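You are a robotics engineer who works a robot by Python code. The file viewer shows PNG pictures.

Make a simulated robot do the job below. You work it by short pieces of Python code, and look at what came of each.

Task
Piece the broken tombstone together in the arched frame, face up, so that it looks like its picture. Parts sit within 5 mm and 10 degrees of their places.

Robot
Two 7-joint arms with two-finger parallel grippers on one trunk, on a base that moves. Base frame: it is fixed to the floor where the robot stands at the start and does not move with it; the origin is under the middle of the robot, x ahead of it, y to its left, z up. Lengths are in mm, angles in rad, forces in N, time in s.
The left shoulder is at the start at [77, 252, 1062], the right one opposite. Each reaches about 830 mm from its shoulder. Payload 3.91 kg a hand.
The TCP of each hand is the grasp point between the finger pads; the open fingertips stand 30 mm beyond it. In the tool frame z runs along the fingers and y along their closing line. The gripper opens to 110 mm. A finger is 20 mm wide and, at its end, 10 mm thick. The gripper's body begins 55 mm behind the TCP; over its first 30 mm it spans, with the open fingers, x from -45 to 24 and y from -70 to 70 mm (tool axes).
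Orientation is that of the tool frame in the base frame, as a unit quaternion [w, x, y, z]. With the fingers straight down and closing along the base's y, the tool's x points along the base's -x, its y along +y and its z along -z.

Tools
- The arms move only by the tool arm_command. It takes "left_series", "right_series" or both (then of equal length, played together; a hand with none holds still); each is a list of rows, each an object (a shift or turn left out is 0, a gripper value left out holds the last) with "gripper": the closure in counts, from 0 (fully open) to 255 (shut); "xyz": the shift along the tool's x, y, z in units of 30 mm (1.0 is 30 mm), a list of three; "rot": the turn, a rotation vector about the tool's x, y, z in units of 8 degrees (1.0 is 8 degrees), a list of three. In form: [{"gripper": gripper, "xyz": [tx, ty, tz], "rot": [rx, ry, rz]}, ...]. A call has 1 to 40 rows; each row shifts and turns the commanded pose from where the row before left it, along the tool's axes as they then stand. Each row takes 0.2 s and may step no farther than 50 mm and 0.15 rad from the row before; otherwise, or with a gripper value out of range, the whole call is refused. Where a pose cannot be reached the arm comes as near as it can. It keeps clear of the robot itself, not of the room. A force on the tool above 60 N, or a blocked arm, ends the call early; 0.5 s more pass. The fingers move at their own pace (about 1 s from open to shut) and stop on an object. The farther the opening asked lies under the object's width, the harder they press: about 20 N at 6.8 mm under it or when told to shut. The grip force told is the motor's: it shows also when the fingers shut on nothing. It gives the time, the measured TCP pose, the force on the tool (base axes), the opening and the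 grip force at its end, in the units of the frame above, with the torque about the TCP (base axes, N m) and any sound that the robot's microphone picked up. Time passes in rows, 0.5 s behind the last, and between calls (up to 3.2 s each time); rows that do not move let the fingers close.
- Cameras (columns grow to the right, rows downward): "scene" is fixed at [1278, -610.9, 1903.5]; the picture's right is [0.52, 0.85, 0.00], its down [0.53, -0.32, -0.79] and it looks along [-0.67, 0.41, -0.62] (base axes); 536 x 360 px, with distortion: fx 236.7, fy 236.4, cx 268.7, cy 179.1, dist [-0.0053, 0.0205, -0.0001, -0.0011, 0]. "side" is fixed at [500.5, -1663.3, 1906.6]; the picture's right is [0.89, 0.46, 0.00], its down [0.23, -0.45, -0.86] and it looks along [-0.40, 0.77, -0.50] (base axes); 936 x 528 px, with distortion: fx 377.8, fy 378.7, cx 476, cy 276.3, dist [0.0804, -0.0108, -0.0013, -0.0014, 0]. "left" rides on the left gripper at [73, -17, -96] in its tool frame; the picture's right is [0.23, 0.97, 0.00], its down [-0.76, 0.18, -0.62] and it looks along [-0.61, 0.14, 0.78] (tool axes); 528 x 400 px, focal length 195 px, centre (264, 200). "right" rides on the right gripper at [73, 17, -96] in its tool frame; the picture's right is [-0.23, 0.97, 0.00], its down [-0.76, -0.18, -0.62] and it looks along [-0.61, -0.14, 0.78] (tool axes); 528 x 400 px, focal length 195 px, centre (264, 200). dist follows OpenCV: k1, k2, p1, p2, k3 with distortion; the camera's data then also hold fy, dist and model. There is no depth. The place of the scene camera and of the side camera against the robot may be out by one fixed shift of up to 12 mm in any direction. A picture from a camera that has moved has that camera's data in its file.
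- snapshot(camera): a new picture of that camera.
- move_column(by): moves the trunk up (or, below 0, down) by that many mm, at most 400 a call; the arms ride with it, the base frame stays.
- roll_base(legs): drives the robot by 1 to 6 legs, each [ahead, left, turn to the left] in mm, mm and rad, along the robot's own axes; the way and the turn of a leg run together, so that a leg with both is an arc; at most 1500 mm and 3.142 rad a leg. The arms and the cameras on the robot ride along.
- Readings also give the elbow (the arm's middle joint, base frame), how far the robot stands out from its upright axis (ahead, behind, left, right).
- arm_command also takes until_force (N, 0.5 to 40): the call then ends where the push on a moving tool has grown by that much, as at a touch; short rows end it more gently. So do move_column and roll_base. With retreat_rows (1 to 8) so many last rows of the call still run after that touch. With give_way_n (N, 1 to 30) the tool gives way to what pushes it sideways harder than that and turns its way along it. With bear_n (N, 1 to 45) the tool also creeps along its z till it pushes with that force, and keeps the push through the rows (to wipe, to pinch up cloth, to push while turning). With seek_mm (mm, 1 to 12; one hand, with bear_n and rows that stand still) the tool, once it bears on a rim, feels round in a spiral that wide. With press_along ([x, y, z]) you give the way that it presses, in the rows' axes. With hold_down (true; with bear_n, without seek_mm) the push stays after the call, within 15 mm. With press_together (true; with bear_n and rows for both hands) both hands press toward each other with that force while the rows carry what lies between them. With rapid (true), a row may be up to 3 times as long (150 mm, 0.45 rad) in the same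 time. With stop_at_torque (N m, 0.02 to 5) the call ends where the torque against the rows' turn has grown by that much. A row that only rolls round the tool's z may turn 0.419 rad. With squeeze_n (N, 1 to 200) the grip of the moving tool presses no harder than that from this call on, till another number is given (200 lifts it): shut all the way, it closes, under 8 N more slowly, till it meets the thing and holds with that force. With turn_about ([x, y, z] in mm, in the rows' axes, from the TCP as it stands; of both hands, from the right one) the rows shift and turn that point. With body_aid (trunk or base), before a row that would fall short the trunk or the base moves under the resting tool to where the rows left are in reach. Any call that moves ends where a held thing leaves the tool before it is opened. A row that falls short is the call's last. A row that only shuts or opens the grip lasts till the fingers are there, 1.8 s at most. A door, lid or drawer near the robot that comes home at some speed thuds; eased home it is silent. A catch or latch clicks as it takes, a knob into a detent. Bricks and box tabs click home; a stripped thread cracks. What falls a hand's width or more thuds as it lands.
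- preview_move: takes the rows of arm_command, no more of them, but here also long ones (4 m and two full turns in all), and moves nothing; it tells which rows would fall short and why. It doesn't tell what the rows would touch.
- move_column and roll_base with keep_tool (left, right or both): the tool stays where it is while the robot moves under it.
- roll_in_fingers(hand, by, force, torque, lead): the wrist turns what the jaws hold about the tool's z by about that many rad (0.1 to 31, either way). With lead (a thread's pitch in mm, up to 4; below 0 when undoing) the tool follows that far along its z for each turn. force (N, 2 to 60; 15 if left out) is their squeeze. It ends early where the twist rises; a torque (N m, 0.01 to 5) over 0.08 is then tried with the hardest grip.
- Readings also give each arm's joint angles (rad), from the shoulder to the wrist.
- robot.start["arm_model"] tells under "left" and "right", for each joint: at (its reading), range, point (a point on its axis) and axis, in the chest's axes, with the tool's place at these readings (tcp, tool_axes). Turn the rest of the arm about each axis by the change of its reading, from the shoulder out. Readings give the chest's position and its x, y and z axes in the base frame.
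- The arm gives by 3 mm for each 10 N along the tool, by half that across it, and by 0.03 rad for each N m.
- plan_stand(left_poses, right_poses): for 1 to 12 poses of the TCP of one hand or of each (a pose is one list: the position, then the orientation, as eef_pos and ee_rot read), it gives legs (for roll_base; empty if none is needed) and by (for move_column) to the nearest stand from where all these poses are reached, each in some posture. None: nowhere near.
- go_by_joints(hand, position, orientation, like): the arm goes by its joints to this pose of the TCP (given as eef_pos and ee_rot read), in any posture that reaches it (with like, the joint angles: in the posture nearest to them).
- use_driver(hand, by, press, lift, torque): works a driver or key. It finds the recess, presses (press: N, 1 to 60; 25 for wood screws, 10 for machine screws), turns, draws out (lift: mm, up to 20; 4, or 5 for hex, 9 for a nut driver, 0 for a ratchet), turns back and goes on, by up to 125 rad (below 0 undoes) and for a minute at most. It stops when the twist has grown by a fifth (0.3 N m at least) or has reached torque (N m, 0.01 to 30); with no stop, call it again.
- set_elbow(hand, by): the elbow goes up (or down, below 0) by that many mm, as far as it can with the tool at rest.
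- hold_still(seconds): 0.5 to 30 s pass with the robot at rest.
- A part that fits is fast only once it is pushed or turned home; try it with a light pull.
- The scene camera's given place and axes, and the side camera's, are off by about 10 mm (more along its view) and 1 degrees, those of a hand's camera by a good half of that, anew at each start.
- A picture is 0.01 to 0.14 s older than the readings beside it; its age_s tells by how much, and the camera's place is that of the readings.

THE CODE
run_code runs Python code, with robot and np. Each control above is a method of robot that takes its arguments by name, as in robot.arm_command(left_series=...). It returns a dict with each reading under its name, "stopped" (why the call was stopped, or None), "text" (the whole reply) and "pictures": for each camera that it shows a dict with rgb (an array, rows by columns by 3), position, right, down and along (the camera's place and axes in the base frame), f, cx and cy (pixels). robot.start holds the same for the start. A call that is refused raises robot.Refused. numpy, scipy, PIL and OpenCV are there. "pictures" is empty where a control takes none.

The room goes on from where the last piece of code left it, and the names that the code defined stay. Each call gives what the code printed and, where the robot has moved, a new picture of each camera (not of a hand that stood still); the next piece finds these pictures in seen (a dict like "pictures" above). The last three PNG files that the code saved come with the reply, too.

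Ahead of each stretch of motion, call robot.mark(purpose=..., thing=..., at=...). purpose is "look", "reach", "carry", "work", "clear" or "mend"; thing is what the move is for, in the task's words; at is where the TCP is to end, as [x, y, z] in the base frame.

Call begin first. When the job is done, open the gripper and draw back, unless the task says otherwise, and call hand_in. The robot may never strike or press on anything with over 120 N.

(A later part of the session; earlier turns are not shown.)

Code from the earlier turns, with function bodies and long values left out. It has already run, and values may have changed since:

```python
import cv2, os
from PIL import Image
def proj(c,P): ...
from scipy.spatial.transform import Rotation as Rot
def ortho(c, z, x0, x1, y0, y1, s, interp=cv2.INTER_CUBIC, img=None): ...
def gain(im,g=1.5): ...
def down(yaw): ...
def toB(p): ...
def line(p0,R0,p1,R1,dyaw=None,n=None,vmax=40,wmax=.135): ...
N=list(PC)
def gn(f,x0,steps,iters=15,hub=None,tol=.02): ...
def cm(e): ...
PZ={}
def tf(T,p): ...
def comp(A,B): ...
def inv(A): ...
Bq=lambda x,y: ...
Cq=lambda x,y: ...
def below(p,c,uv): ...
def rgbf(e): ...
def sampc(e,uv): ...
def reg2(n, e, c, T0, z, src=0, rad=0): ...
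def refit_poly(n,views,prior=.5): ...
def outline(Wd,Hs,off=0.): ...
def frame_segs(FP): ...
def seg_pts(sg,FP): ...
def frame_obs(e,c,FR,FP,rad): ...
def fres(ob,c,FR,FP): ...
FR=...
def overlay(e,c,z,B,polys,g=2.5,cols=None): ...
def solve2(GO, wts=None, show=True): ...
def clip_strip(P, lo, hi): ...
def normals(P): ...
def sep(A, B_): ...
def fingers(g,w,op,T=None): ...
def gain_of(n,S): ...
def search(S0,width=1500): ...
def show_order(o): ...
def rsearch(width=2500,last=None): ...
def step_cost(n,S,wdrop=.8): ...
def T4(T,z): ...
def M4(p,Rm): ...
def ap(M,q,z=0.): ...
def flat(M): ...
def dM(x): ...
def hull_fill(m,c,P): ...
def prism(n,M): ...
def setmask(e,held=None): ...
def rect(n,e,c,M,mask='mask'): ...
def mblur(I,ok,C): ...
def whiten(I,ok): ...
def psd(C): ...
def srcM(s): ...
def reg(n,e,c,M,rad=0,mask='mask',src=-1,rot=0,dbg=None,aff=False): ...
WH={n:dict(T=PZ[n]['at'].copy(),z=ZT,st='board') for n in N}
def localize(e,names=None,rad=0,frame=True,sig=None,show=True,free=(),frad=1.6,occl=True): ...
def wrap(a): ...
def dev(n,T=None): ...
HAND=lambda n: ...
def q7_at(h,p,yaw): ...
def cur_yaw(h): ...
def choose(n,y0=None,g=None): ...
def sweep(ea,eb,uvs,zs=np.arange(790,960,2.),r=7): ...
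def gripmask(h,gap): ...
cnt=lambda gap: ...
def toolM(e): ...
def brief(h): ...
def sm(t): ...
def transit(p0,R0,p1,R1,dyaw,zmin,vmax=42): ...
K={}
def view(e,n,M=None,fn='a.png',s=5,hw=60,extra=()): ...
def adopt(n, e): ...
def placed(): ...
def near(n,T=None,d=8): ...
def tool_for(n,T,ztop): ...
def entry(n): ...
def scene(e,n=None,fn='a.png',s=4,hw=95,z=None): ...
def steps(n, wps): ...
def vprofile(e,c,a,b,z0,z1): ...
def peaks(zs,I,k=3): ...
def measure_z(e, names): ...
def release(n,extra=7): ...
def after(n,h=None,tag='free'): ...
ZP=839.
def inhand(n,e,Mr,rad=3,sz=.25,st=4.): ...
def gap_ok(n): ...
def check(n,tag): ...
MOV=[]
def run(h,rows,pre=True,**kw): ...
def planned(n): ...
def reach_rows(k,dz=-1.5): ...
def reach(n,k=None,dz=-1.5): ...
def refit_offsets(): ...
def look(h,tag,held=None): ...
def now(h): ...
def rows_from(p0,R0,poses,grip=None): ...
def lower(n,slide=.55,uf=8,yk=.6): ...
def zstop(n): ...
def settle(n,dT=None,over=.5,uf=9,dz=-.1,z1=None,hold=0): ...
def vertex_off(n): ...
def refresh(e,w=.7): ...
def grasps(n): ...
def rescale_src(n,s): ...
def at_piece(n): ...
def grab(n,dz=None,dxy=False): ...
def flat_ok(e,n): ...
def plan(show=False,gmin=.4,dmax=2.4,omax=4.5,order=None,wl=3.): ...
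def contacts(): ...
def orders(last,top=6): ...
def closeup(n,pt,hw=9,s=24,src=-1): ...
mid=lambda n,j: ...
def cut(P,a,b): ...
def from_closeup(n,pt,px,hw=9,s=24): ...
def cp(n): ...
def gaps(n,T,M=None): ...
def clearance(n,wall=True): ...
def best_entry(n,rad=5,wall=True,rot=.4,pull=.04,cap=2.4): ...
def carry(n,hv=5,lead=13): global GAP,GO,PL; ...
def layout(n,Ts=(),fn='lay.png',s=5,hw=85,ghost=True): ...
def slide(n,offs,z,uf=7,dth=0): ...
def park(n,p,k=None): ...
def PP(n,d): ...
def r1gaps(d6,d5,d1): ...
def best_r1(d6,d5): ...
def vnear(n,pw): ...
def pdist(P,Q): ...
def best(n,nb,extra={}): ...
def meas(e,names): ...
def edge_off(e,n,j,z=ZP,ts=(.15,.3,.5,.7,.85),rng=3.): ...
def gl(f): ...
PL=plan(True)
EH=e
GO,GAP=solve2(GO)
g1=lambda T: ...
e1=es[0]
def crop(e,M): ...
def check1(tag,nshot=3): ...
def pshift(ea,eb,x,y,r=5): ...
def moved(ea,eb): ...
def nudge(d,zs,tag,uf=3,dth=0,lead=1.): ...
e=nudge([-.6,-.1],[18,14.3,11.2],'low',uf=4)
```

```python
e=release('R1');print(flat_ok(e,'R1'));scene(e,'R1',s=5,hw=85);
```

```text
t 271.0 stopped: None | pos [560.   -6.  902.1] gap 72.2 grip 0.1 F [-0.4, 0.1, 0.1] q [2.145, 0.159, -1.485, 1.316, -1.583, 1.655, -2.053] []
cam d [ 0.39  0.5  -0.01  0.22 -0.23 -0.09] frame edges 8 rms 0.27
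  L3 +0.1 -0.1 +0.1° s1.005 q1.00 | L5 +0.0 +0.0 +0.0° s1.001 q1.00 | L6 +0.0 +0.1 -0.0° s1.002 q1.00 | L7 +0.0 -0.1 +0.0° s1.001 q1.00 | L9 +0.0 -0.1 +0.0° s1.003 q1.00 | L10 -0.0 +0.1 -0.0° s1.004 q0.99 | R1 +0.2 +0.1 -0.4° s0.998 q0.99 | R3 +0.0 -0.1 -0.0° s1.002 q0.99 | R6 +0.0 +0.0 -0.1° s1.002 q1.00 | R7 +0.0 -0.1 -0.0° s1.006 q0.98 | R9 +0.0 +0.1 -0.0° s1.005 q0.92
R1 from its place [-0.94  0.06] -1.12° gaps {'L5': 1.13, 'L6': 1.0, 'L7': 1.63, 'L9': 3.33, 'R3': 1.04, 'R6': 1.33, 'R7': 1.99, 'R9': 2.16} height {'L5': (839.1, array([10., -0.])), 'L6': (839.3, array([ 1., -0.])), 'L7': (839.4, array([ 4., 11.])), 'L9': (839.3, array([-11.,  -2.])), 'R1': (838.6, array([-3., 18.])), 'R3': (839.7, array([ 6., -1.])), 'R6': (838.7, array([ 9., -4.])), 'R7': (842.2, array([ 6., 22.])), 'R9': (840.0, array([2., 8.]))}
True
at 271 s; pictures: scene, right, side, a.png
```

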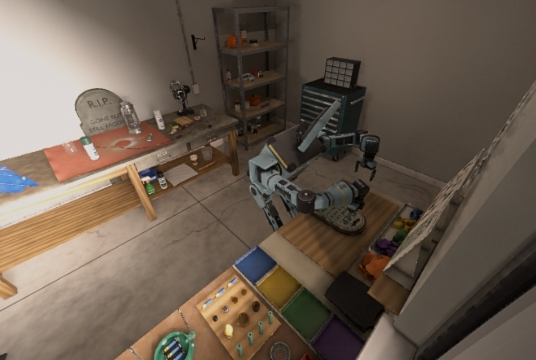

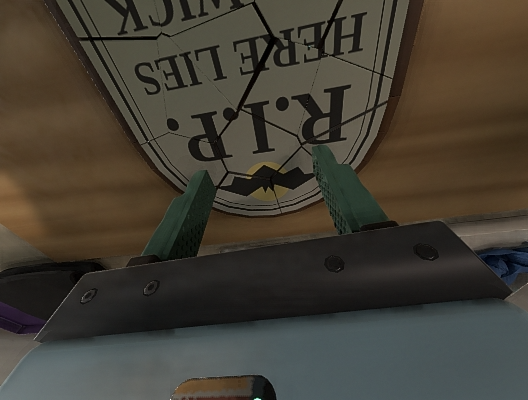

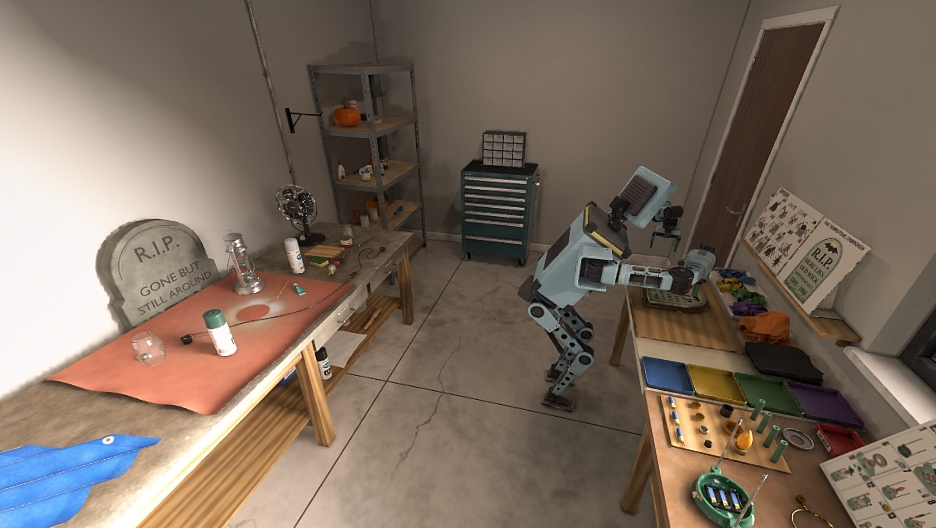

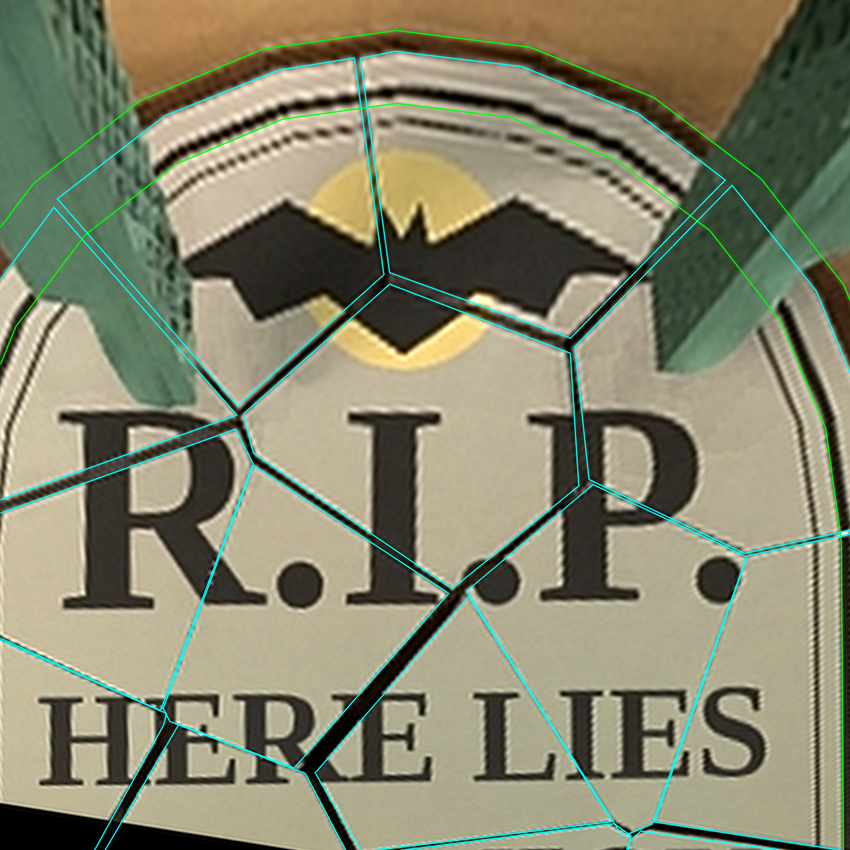

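```python
p0,R0=now('right');pe=np.array([458,-45,1015.])
ps=line(p0,R0,pe,down(-.15))
robot.mark(purpose='clear',thing='tombstone',at=toB(pe).tolist())
run('right',rows_from(p0,R0,ps,[0]+[None]*(len(ps)-1)))
e=look('right','final');loc=localize(e,sig=1.)
print(len(loc),'pieces found');Z=measure_z(e,N)
for n in N:
    d=dev(n,loc[n]['T']) if n in loc else dev(n);P=np.linalg.norm(tf(loc[n]['T'] if n in loc else WH[n]['T'],PZ[n]['poly'])-tf(comp(FR,GO[n]),PZ[n]['poly']),axis=1).max()
    print(n,'seen' if n in loc else 'last','off %.1f mm %.1f° worst corner %.1f'%(np.linalg.norm(d[:2]),np.degrees(d[2]),P),Z.get(n))
im=ortho(cm(e),ZP,335,665,-130,120,3);Image.fromarray(gain(im,215/np.percentile(im.max(2),97))).save('a.png')
```

```text
t 272.9 stopped: None | pos [ 456.2  -44.6 1015. ] gap 109.9 grip 0.0 F [0.4, 1.1, 0.5] q [2.36, 0.351, -1.401, 1.752, -1.321, 1.772, -1.548] []
cam d [ 0.46 -0.94  0.92 -0.21 -0.36 -0.21] frame edges 12 rms 0.24
  L1 +0.0 +0.1 -0.1° s0.999 q0.99 | L2 +0.1 +0.1 -0.1° s1.000 q0.96 | L3 -0.0 +0.2 +0.0° s1.002 q0.98 | L4 -0.0 +0.0 -0.0° s1.001 q0.98 | L5 -0.1 +0.2 -0.1° s0.997 q0.99 | L6 -0.2 +0.1 +0.2° s0.999 q0.97 | L7 -0.1 +0.2 +0.1° s0.998 q0.98 | L8 +0.0 +0.1 -0.0° s1.000 q0.98 | L9 +0.0 +0.2 +0.1° s1.001 q0.99 | L10 -0.1 +0.1 +0.0° s1.000 q0.98 | R1 +0.1 +0.2 -0.1° s0.988 q0.97 | R2 -0.1 +0.1 -0.0° s0.999 q0.99 | R3 +0.2 +0.3 +0.2° s1.004 q0.98 | R4 -0.1 +0.0 -0.1° s0.998 q0.99 | R5 -0.1 +0.1 +0.1° s1.001 q0.99 | R7 +0.0 +0.1 -0.2° s1.011 q0.96 | R8 -0.0 +0.1 +0.0° s1.000 q0.99 | R9 +0.1 +0.1 +0.2° s1.004 q0.90
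18 pieces found
L1 seen off 0.5 mm 0.5° worst corner 0.8 (838.9, array([ 6., -6.]))
L2 seen off 0.6 mm 0.2° worst corner 0.7 (839.0, array([-8., -3.]))
L3 seen off 0.6 mm 0.1° worst corner 0.7 (838.0, array([-10., -18.]))
L4 seen off 0.9 mm 0.5° worst corner 1.2 (839.3, array([2., 1.]))
L5 seen off 1.5 mm -0.1° worst corner 1.5 (838.3, array([18.,  2.]))
L6 seen off 2.0 mm 0.1° worst corner 2.1 (838.8, array([-2., 11.]))
L7 seen off 1.6 mm 0.2° worst corner 1.7 (837.2, array([ 16., -17.]))
L8 seen off 1.0 mm 0.3° worst corner 1.2 (839.2, array([-11.,  -5.]))
L9 seen off 2.6 mm 0.3° worst corner 2.7 (839.7, array([ 4., 18.]))
L10 seen off 1.2 mm 0.4° worst corner 1.4 (838.2, array([ 2., 16.]))
R1 seen off 0.9 mm -1.2° worst corner 1.5 (837.2, array([48., 36.]))
R2 seen off 1.9 mm 0.5° worst corner 2.1 (839.3, array([ -1., -23.]))
R3 seen off 0.4 mm 0.6° worst corner 0.7 (839.2, array([-7., -5.]))
R4 seen off 1.4 mm -0.7° worst corner 1.7 (838.8, array([-11., -10.]))
R5 seen off 1.4 mm 0.2° worst corner 1.5 (839.2, array([-3., -5.]))
R6 last off 0.5 mm 0.0° worst corner 0.5 None
R7 seen off 0.5 mm -0.6° worst corner 0.8 (845.2, array([-16.,  29.]))
R8 seen off 1.4 mm -0.1° worst corner 1.5 (840.5, array([-18.,  -4.]))
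R9 seen off 0.5 mm 0.1° worst corner 0.6 (840.0, array([ 1., -6.]))
R10 last off 0.5 mm 0.4° worst corner 0.7 None
at 273 s; pictures: scene, right, side, a.png
```

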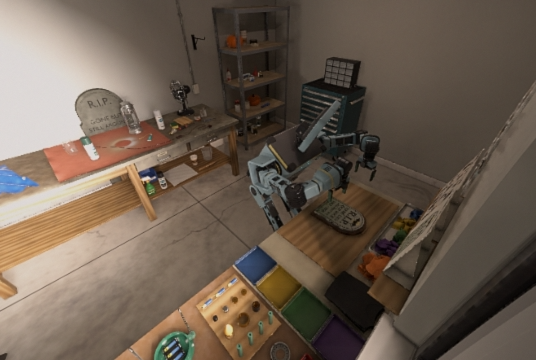

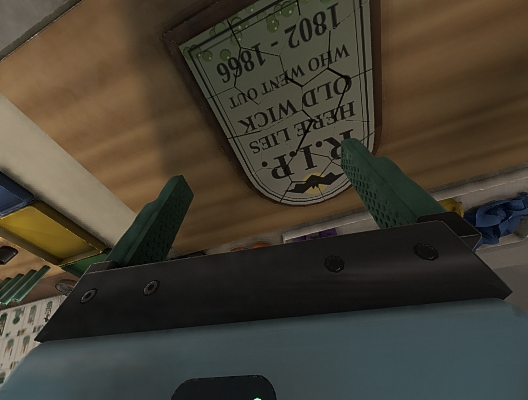

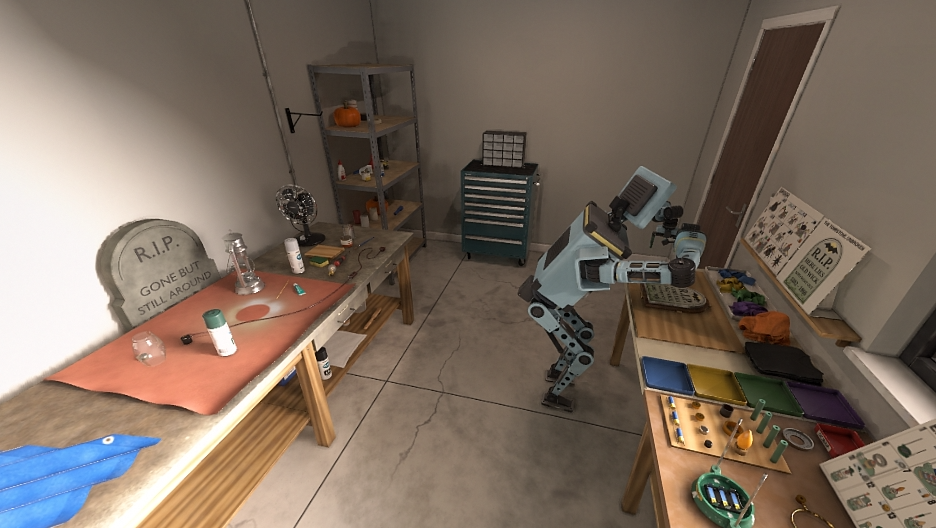

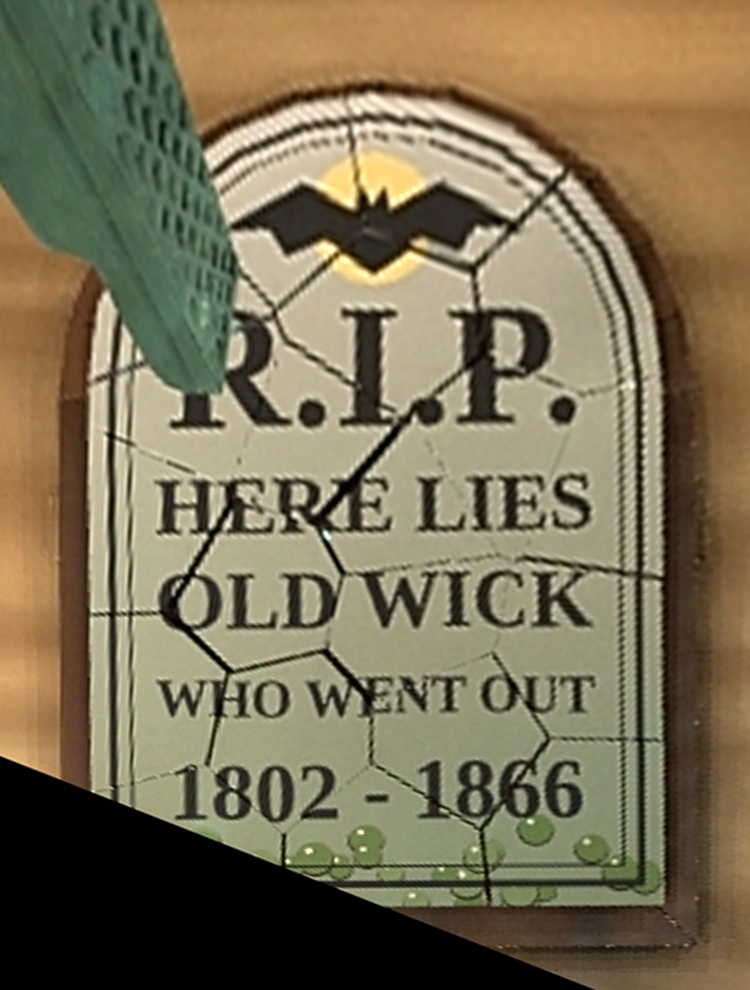

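```python
def tri(n,es):
    obs=[]
    for e_ in es:
        o=reg2(n,e_,cm(e_),T4(WH[n]['T'],ZP))
        if o and o['ncc']>.85: obs.append((cm(e_),o))
    if len(obs)<2: return None
    M=T4(WH[n]['T'],ZP);x,r,H=gn(lambda x:np.concatenate([(proj(c,ap(M@dM(x),o['K']))-o['uv']).ravel()/.1 for c,o in obs]+[x[3:5]/100]),np.zeros(6),[.05,.05,.05,1,1,1],iters=20)
    return round(float(ZP+x[2]),1),x[3:5].round().tolist()
eF=e;eN=MOV[-1]['e0']
for n in('R7','R9','R6','L6','L5','L7','L9','L10','R8','R10','R2'): print(n,tri(n,[eF,eN,EH]))
print('R1',tri('R1',[eF,eN]))
a=robot.start['pictures'];ims=[]
for cam in('side','scene'):
    b=robot.snapshot(camera=cam)['pictures'][cam]['rgb'];ims.append(np.vstack([a[cam]['rgb'],b]))
Image.fromarray(ims[0]).save('a.png');Image.fromarray(cv2.resize(ims[1],None,fx=1.5,fy=1.5,interpolation=cv2.INTER_CUBIC)).save('b.png')
```

```text
R7 (839.0, [-5.0, -3.0])
R9 (839.2, [-4.0, -0.0])
R6 (839.1, [-3.0, -0.0])
L6 (839.0, [-0.0, -2.0])
L5 (839.1, [3.0, -0.0])
L7 (839.1, [0.0, 2.0])
L9 (839.1, [-4.0, 2.0])
L10 (839.0, [-0.0, 4.0])
R8 (839.0, [-1.0, 1.0])
R10 (838.9, [-5.0, -0.0])
R2 (839.0, [2.0, -1.0])
R1 (839.3, [10.0, 15.0])
at 273 s; pictures: a.png, b.png
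```

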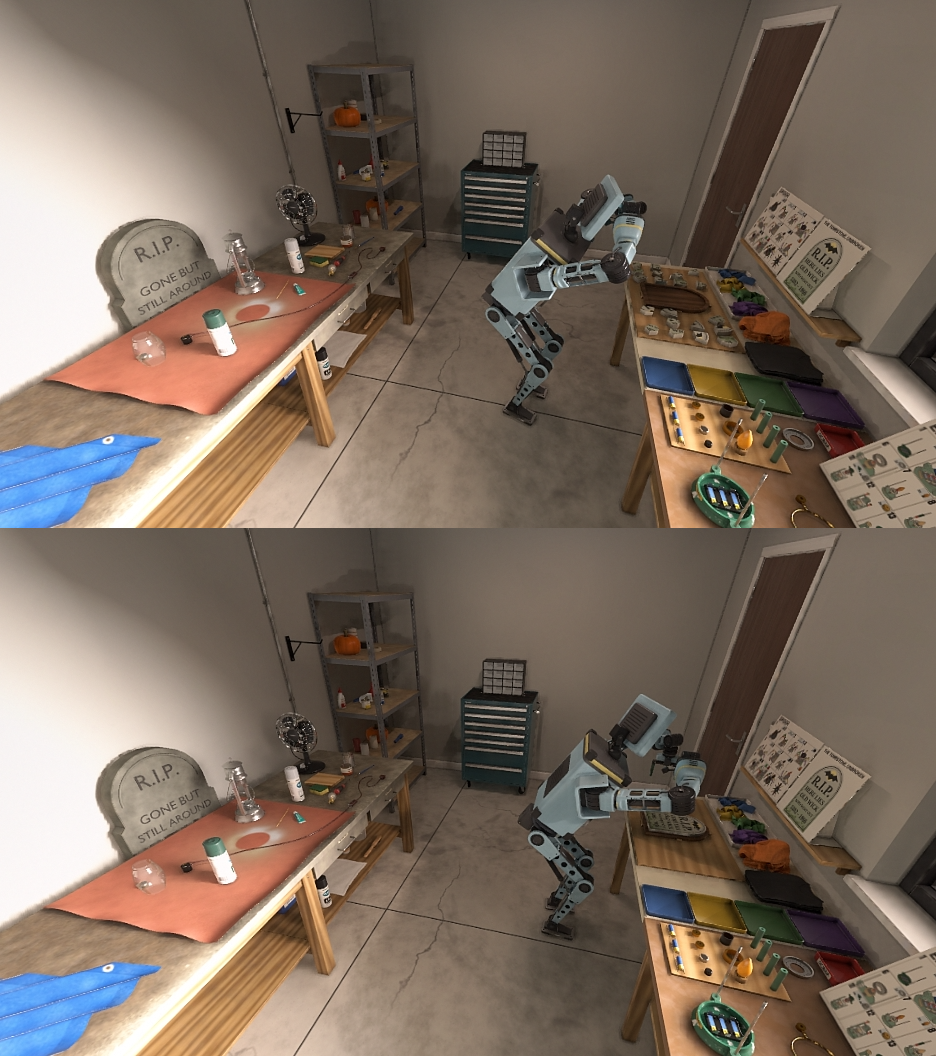

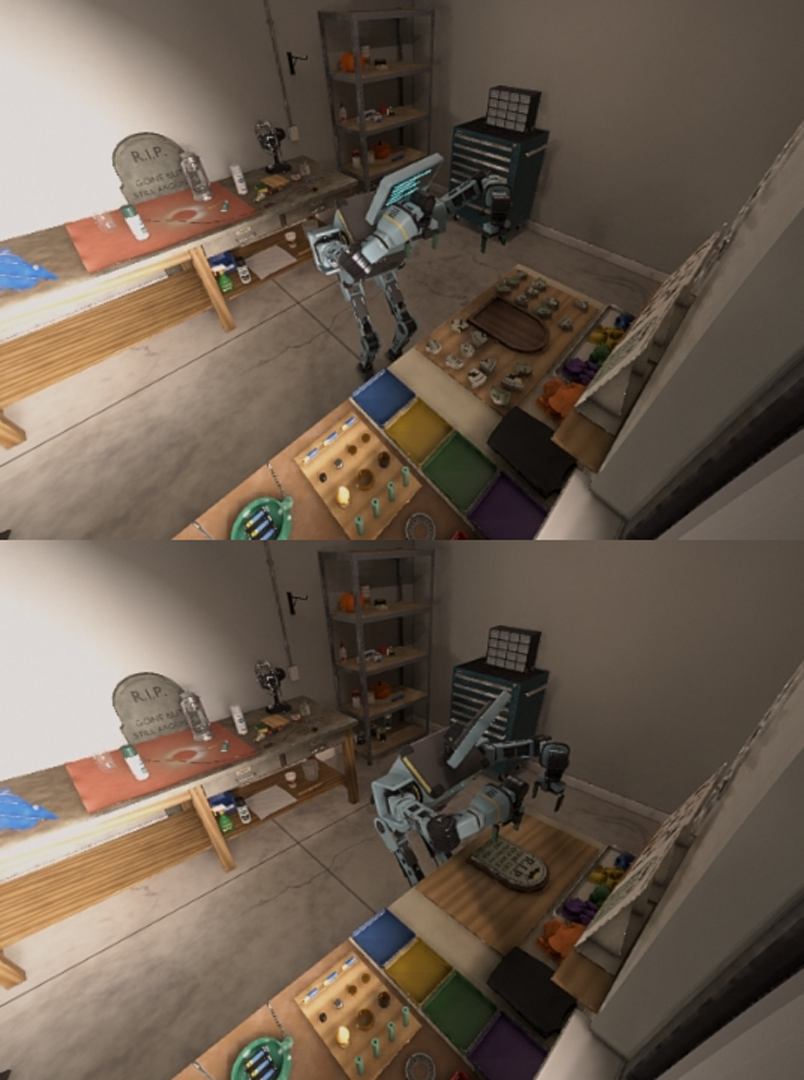

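Request:
hand_in()

```text
Handed in.
```

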